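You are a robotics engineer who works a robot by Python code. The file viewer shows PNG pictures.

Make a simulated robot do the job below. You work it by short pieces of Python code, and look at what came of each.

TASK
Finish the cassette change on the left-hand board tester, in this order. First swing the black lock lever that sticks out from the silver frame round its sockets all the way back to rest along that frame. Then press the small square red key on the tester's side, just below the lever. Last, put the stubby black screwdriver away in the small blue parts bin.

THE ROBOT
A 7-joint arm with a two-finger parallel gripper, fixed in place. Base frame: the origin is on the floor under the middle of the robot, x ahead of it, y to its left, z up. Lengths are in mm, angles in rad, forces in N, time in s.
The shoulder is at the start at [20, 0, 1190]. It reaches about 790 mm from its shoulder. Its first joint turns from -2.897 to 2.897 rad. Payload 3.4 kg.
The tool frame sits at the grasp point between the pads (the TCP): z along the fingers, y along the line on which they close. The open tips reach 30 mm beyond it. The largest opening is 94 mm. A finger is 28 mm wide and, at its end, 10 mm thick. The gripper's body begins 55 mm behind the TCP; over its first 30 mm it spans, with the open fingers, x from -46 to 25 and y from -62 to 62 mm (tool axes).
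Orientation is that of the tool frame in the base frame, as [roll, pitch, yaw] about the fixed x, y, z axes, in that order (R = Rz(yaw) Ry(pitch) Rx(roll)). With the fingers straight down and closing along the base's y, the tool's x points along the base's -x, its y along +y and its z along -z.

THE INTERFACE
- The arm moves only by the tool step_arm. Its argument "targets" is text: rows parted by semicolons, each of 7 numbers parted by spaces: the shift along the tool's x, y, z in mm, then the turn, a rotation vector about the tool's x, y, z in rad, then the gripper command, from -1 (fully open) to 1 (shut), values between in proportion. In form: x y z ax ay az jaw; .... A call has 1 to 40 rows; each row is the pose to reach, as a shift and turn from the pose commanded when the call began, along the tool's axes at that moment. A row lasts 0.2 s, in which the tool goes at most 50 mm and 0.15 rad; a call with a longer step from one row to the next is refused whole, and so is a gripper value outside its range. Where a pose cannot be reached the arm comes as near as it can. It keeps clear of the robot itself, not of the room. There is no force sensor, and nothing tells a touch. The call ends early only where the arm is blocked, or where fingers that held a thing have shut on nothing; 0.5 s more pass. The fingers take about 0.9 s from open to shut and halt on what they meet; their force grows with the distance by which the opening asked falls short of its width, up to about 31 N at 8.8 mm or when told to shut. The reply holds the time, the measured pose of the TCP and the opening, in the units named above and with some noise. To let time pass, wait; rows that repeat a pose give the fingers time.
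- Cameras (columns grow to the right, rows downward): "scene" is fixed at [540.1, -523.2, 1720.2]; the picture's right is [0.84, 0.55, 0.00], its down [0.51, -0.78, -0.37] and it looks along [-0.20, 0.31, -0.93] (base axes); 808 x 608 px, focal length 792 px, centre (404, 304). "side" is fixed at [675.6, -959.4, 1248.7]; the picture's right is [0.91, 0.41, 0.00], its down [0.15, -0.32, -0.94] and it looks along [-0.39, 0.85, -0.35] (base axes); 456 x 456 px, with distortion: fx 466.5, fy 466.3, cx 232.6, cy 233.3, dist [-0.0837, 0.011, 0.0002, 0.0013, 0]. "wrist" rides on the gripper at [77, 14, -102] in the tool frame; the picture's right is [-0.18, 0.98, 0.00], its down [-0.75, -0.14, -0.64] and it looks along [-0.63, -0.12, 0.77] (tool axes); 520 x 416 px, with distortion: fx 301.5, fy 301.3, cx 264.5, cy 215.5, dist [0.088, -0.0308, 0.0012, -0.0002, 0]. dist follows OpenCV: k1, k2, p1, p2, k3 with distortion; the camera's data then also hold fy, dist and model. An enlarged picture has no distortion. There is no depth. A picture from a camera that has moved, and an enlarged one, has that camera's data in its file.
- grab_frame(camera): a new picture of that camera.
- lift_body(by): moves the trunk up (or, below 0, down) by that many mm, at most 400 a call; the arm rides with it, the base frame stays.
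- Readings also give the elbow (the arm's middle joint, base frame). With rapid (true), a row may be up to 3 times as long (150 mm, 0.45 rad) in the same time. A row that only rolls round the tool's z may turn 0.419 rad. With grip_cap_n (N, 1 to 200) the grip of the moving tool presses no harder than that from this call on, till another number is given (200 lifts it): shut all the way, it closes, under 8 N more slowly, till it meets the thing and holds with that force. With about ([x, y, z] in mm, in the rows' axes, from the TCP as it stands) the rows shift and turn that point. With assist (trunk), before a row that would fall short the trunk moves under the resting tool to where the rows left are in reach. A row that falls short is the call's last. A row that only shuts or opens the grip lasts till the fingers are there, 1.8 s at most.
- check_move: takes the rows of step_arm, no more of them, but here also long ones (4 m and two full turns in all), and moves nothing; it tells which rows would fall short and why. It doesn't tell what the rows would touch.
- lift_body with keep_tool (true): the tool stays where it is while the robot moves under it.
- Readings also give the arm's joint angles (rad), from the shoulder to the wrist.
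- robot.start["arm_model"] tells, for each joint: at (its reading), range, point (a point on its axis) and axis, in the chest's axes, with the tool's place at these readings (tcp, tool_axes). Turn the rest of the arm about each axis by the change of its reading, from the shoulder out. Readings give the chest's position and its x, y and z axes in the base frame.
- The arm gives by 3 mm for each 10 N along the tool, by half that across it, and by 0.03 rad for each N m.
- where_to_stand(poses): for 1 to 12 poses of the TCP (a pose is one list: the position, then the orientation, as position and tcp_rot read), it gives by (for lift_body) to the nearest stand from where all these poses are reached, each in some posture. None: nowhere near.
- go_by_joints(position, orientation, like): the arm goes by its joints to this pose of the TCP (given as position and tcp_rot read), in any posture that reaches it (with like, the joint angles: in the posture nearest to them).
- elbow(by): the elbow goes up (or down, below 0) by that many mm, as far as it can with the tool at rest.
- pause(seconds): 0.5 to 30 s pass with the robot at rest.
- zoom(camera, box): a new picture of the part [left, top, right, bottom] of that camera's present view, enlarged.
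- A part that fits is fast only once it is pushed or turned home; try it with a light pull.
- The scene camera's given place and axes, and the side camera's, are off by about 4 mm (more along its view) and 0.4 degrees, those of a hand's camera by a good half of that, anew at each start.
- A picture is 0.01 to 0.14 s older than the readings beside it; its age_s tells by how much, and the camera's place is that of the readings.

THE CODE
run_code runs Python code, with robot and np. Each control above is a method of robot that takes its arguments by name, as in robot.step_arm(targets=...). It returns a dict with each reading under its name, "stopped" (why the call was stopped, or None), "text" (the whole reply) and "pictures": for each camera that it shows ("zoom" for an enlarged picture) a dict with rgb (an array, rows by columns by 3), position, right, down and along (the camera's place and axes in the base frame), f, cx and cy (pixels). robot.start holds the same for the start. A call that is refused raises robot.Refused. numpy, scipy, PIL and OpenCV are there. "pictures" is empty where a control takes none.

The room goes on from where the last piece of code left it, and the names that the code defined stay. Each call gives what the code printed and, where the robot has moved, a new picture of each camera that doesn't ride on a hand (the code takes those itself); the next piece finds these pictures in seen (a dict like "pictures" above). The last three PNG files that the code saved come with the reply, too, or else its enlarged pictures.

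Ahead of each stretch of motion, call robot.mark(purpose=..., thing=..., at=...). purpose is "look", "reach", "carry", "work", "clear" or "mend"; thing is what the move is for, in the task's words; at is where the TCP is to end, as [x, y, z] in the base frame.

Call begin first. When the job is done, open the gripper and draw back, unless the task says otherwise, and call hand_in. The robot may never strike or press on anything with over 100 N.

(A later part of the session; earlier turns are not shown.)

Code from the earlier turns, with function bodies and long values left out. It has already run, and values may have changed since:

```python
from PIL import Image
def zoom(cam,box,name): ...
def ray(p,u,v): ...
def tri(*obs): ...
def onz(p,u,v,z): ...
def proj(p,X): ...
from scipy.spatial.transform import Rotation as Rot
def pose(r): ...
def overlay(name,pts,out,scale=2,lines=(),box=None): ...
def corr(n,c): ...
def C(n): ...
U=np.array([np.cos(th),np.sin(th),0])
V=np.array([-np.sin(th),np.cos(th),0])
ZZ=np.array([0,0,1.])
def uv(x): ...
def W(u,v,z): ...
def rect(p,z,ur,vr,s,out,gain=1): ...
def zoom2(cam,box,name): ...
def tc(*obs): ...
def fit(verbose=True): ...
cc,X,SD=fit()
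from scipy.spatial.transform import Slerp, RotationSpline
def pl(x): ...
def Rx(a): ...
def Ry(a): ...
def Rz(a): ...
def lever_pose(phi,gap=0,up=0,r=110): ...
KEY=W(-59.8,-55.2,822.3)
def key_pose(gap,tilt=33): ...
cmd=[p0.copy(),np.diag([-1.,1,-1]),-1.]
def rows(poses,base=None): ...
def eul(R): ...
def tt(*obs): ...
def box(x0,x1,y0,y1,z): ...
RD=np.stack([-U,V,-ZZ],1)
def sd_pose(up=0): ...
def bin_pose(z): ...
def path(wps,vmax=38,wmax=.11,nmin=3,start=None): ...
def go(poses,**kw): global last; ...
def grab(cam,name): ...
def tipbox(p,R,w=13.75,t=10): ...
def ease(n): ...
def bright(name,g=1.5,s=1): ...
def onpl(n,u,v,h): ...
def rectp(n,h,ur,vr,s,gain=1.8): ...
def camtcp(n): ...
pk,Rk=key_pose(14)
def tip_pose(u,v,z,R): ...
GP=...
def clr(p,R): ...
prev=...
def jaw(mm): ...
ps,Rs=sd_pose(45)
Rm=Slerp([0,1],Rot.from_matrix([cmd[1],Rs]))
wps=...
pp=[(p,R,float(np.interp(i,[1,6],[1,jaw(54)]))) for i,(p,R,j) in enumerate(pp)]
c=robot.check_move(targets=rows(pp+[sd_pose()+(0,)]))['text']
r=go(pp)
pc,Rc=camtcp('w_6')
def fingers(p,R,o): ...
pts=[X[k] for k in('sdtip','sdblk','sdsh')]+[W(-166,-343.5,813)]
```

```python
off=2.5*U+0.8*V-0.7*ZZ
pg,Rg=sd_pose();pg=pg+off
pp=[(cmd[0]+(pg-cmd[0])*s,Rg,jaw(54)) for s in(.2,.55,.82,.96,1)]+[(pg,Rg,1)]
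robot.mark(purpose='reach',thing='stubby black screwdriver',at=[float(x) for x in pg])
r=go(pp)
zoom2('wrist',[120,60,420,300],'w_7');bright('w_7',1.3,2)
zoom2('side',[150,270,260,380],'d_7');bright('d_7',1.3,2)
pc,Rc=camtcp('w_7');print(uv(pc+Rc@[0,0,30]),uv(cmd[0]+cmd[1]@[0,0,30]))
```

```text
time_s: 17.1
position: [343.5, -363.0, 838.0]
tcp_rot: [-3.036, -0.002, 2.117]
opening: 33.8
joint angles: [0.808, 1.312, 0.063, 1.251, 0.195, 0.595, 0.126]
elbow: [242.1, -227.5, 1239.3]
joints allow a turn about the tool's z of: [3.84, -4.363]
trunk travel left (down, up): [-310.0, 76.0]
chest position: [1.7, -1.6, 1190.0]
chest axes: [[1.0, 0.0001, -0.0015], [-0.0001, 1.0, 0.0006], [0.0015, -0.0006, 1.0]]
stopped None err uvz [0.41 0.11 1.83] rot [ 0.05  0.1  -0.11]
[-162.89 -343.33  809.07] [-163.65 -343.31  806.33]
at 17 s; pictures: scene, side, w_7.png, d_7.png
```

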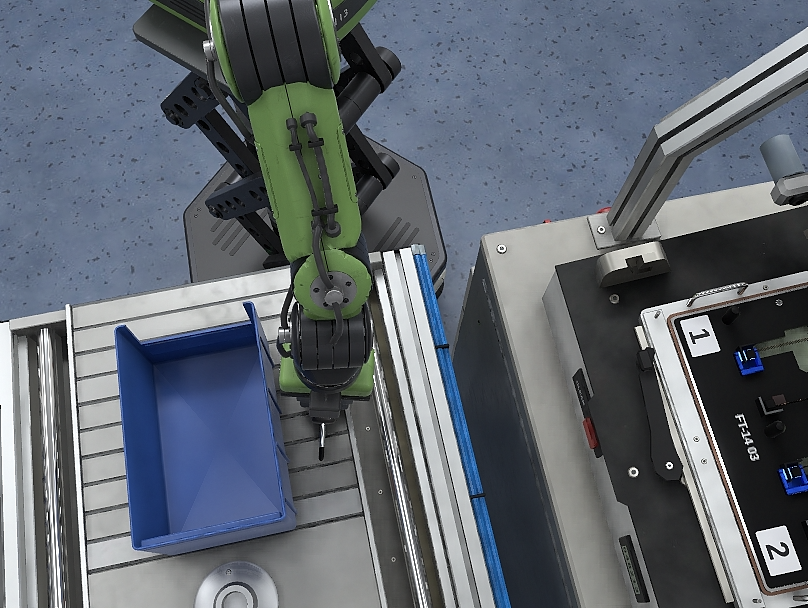

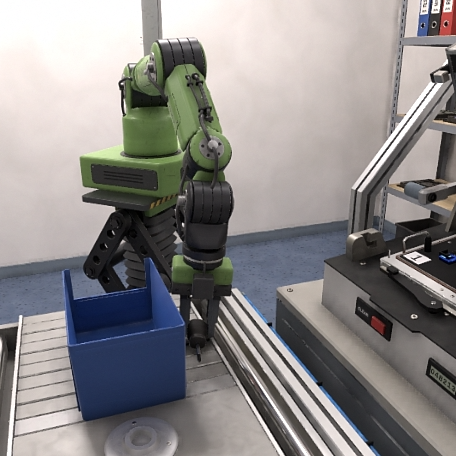

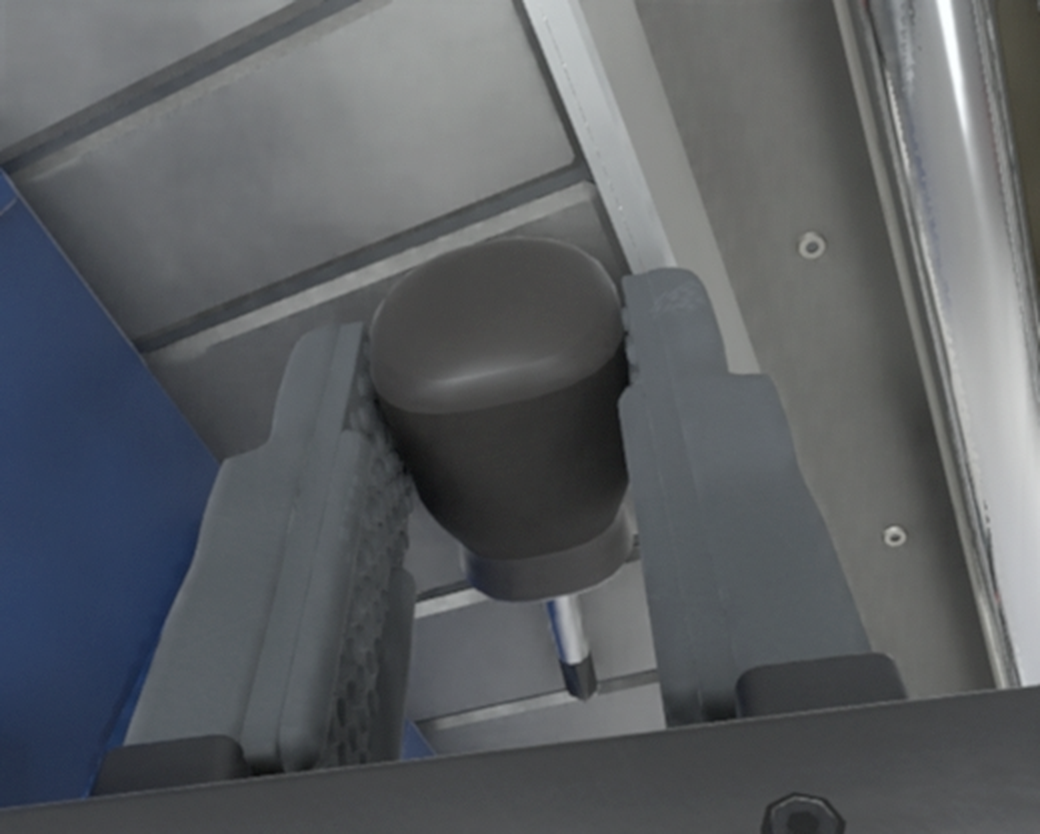

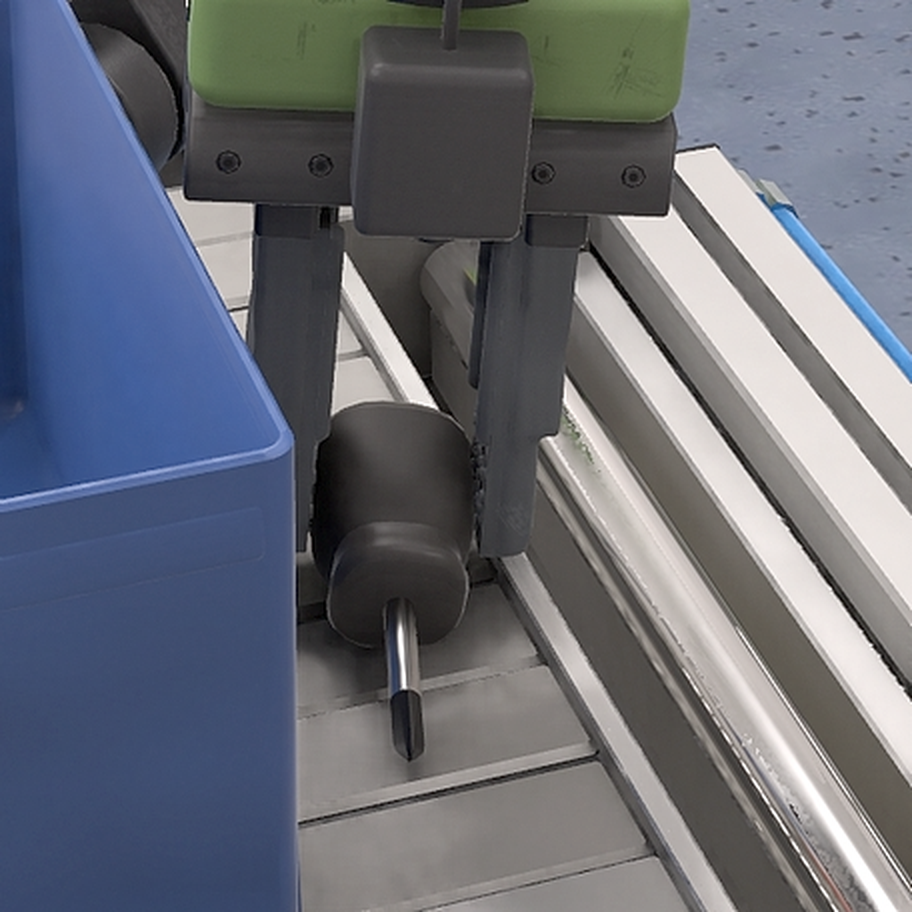

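```python
Rb2=RD@Rx(6)
Hc=pg+24*Rg[:,2]
def hp(u,v,z,R):return W(u,v,z)-24*R[:,2],R,1
Rm=Slerp([0,1],Rot.from_matrix([Rg,Rb2]))
zf=Hc[2]+3.2
wps=[hp(-163,-338,905,Rg),hp(-162,-358,958,Rm(.15).as_matrix()),hp(-160,-410,972,Rm(.55).as_matrix()),hp(-157,-462,955,Rm(.92).as_matrix()),hp(-155,-481,900,Rb2),hp(-155,-481,zf+8,Rb2)]
pp=path(wps,vmax=32)
pp[-1]=hp(-155,-481,zf+4,Rb2);pp.append(hp(-155,-481,zf,Rb2))
for p,R,j in pp:
    q=np.array([uv(p+R@g) for g in GP]);q=q[q[:,2]<930];print(uv(p+R@[0,0,24]),(q[:,1].min().round(),q[:,1].max().round()) if len(q) else '')
c=robot.check_move(targets=rows(pp))['text'];print(c);assert 'every row' in c
robot.mark(purpose='carry',thing='stubby black screwdriver',at=[float(x) for x in pp[-1][0]])
r=go(pp)
grab('wrist','w8')
zoom2('wrist',[120,60,420,300],'w_8');bright('w_8',1.3,2)
pc,Rc=camtcp('w_8');print(uv(pc+Rc@[0,0,30]),uv(cmd[0]+cmd[1]@[0,0,30]))
```

```text
[-163.5  -341.85  818.51] (np.float64(-390.0), np.float64(-276.0))
[-163.46 -339.91  836.96] (np.float64(-388.0), np.float64(-276.0))
[-163.3  -338.34  867.09] (np.float64(-354.0), np.float64(-314.0))
[-163.07 -338.    896.52] (np.float64(-354.0), np.float64(-318.0))
[-162.73 -341.74  927.75] (np.float64(-355.0), np.float64(-329.0))
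[-162.13 -355.2   955.32] 
[-161.22 -378.6   967.05] 
[-159.96 -410.78  971.99] 
[-158.28 -442.81  965.43] 
[-156.74 -464.96  951.61] 
[-155.43 -477.4   923.62] (np.float64(-488.0), np.float64(-468.0))
[-155.   -481.    892.32] (np.float64(-494.0), np.float64(-462.0))
[-155.   -481.    862.68] (np.float64(-494.0), np.float64(-458.0))
[-155.   -481.    841.07] (np.float64(-524.0), np.float64(-421.0))
[-155.   -481.    827.92] (np.float64(-524.0), np.float64(-421.0))
[-155.  -481.   819.5] (np.float64(-524.0), np.float64(-421.0))
[-155.  -481.   815.5] (np.float64(-524.0), np.float64(-421.0))
every row is in reach
time_s: 20.9
position: [249.9, -466.9, 841.5]
tcp_rot: [-3.037, 0.005, 2.345]
opening: 33.8
joint angles: [1.042, 1.363, -0.054, 1.089, 0.059, 0.656, -0.291]
elbow: [180.4, -278.7, 1221.5]
joints allow a turn about the tool's z of: [4.538, -4.014]
trunk travel left (down, up): [-310.0, 76.0]
chest position: [1.2, -1.0, 1190.1]
chest axes: [[1.0, 0.0, -0.001], [0.0, 1.0, 0.0007], [0.001, -0.0007, 1.0]]
stopped None err uvz [ 0.51 -1.28  2.13] rot [-0.01 -0.25  0.37]
[-154.19 -483.85  811.8 ] [-155.   -481.63  809.53]
at 21 s; pictures: scene, side, w8.png, w_8.png
```

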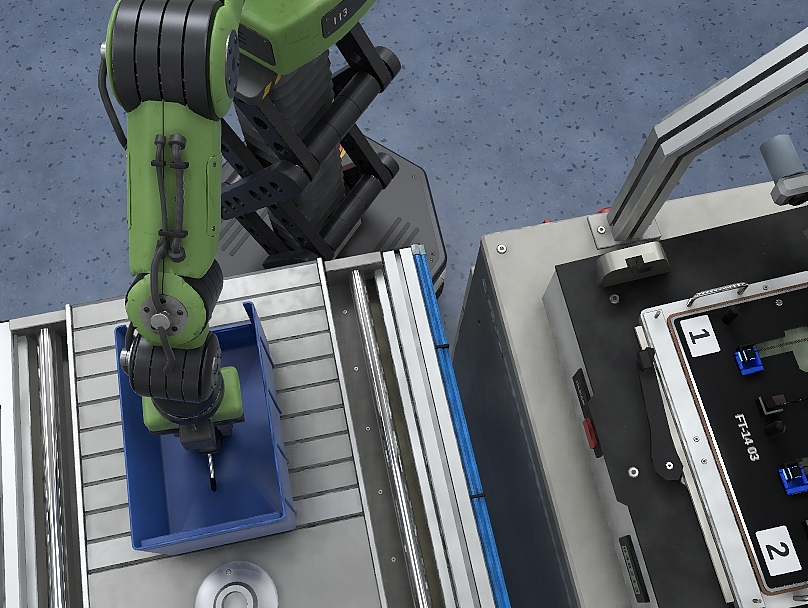

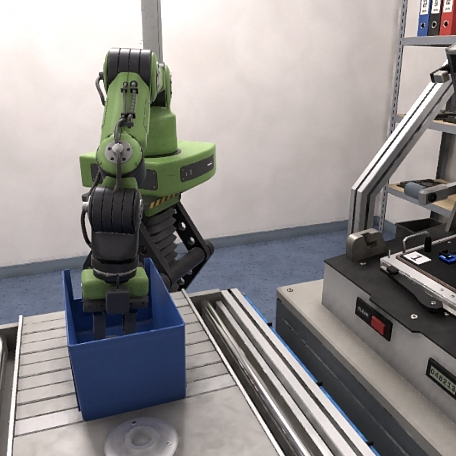

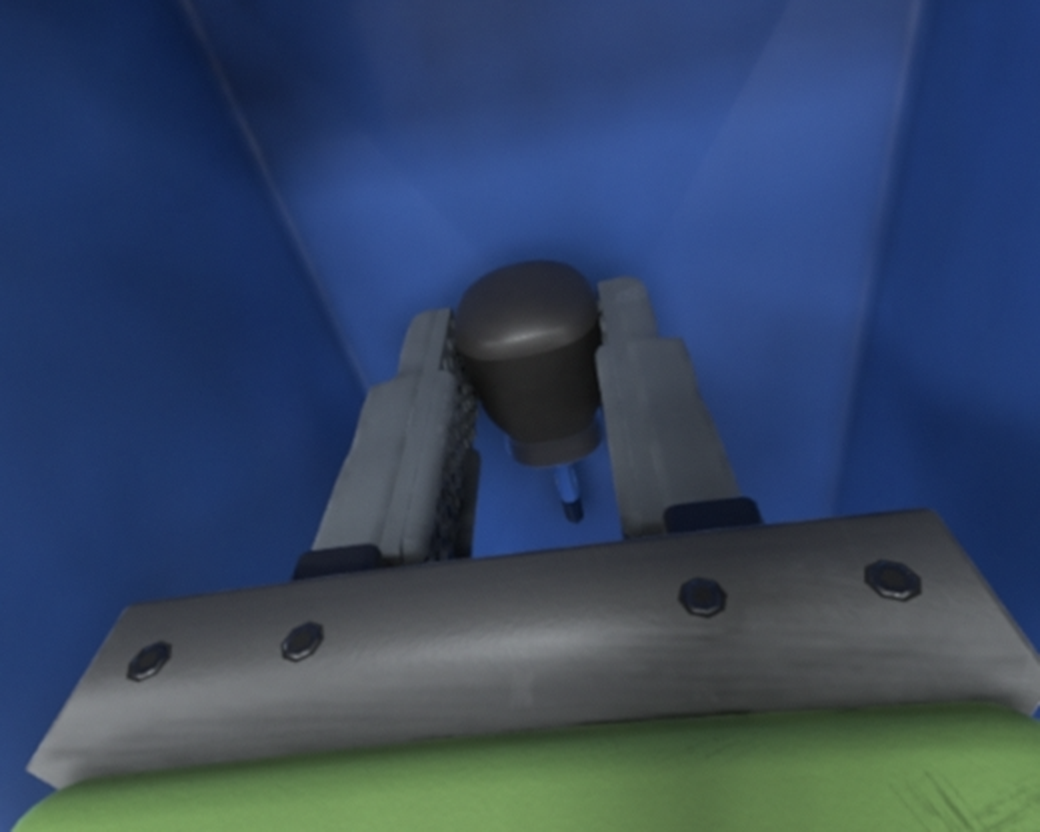

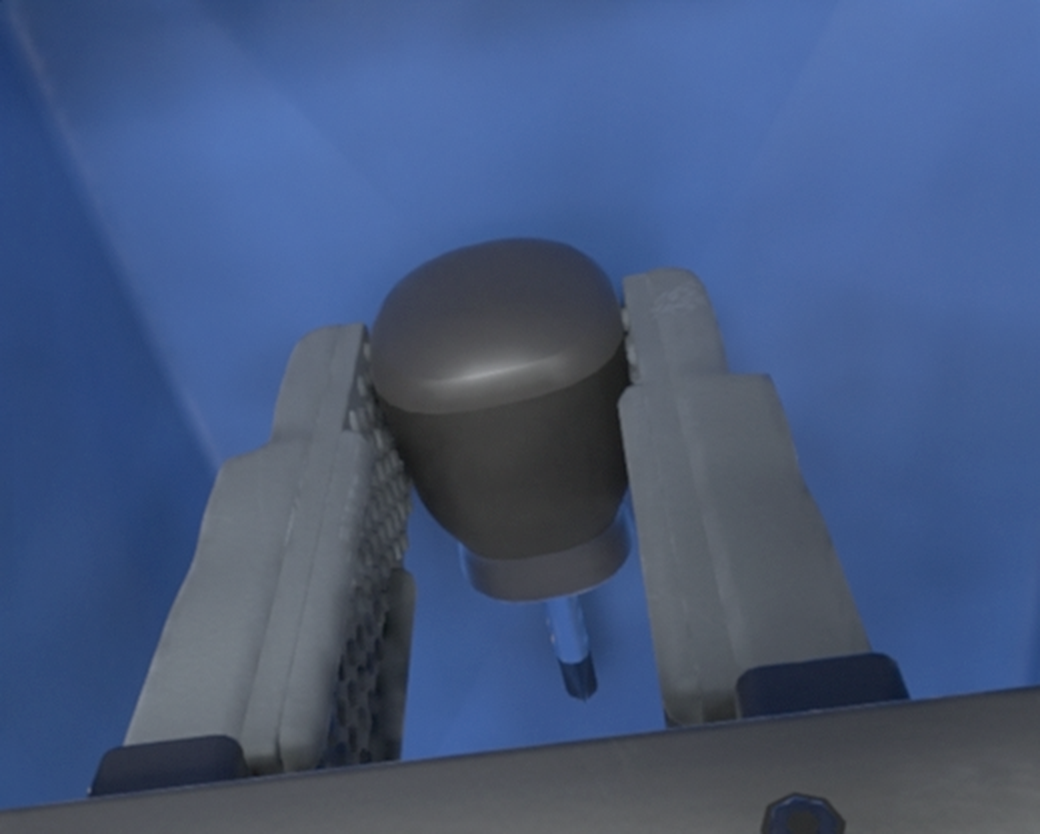

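```python
pr,Rr=cmd[0].copy(),cmd[1]
pe=W(-190,-465,1060)
st=[pr,Rr,jaw(54)]
pp=[(pr,Rr,jaw(54))]+path([(pr+110*ZZ+4*V,Rr,jaw(54)),(pe,Rr,-1)],start=st)
pp=[(p,R,-1. if p[2]>985 else jaw(54)) for p,R,j in pp]
c=robot.check_move(targets=rows(pp))['text'];print(c);assert 'every row' in c
robot.mark(purpose='clear',thing='stubby black screwdriver',at=[float(x) for x in pe])
r=go(pp)
grab('wrist','w9')
zoom2('scene',[570,340,750,500],'s_9');bright('s_9')
zoom2('scene',[80,280,380,580],'s_bin9')
```

```text
every row is in reach
time_s: 23.7
position: [235.3, -432.8, 1063.3]
tcp_rot: [-3.037, 0.001, 2.353]
opening: 93.8
joint angles: [1.002, 0.778, -0.093, 1.45, 0.056, 0.883, -0.321]
elbow: [153.6, -215.7, 1398.9]
joints allow a turn about the tool's z of: [4.014, -3.491]
trunk travel left (down, up): [-310.0, 76.0]
chest position: [1.1, -0.9, 1190.0]
chest axes: [[1.0, 0.0, -0.001], [0.0, 1.0, 0.0007], [0.001, -0.0007, 1.0]]
stopped None err uvz [ 1.   -1.16  3.3 ] rot [-0.01 -0.07 -0.11]
at 24 s; pictures: scene, side, w9.png, s_9.png, s_bin9.png
```

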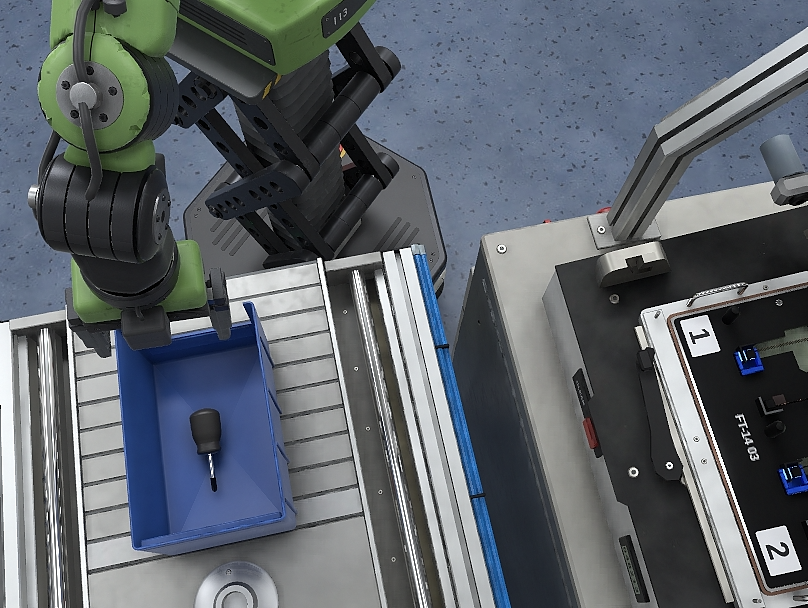

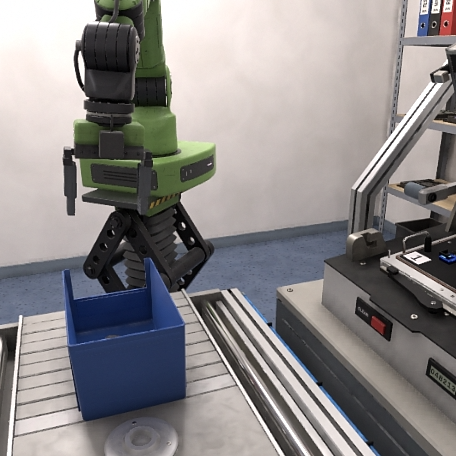

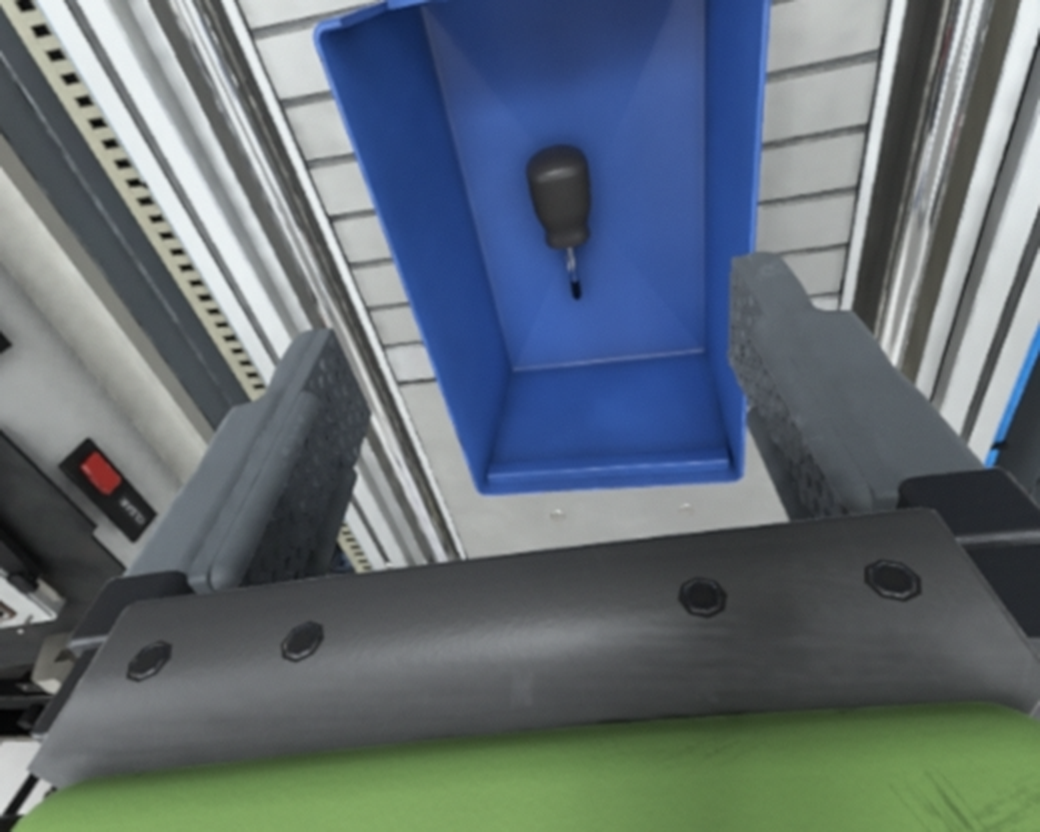

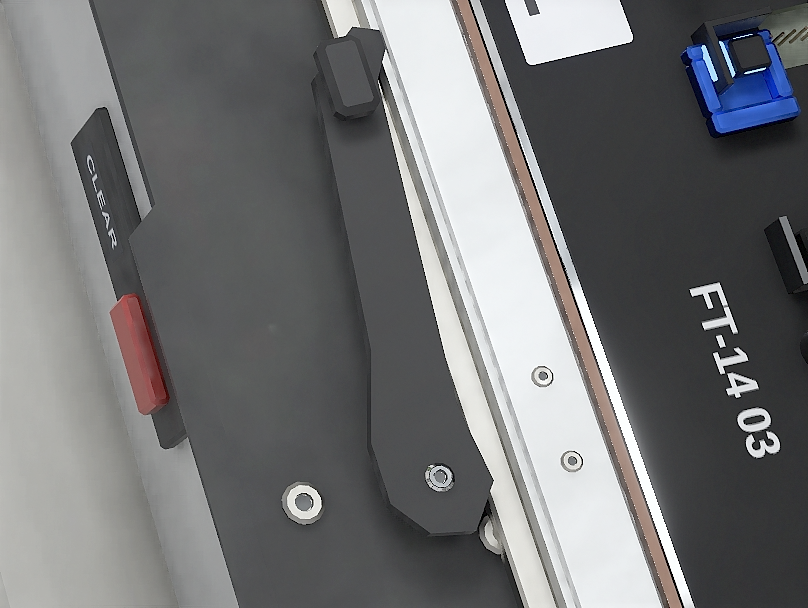

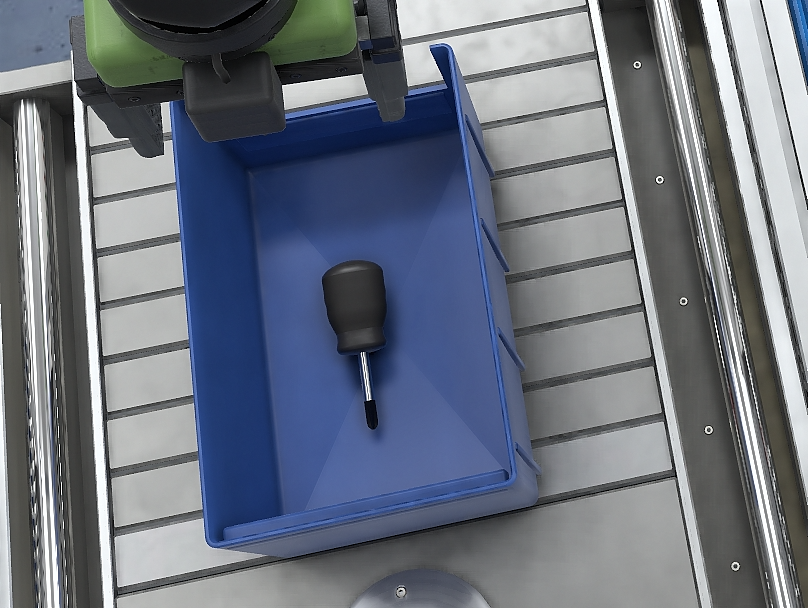

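Request:
hand_in()

```text
Handed in.
```

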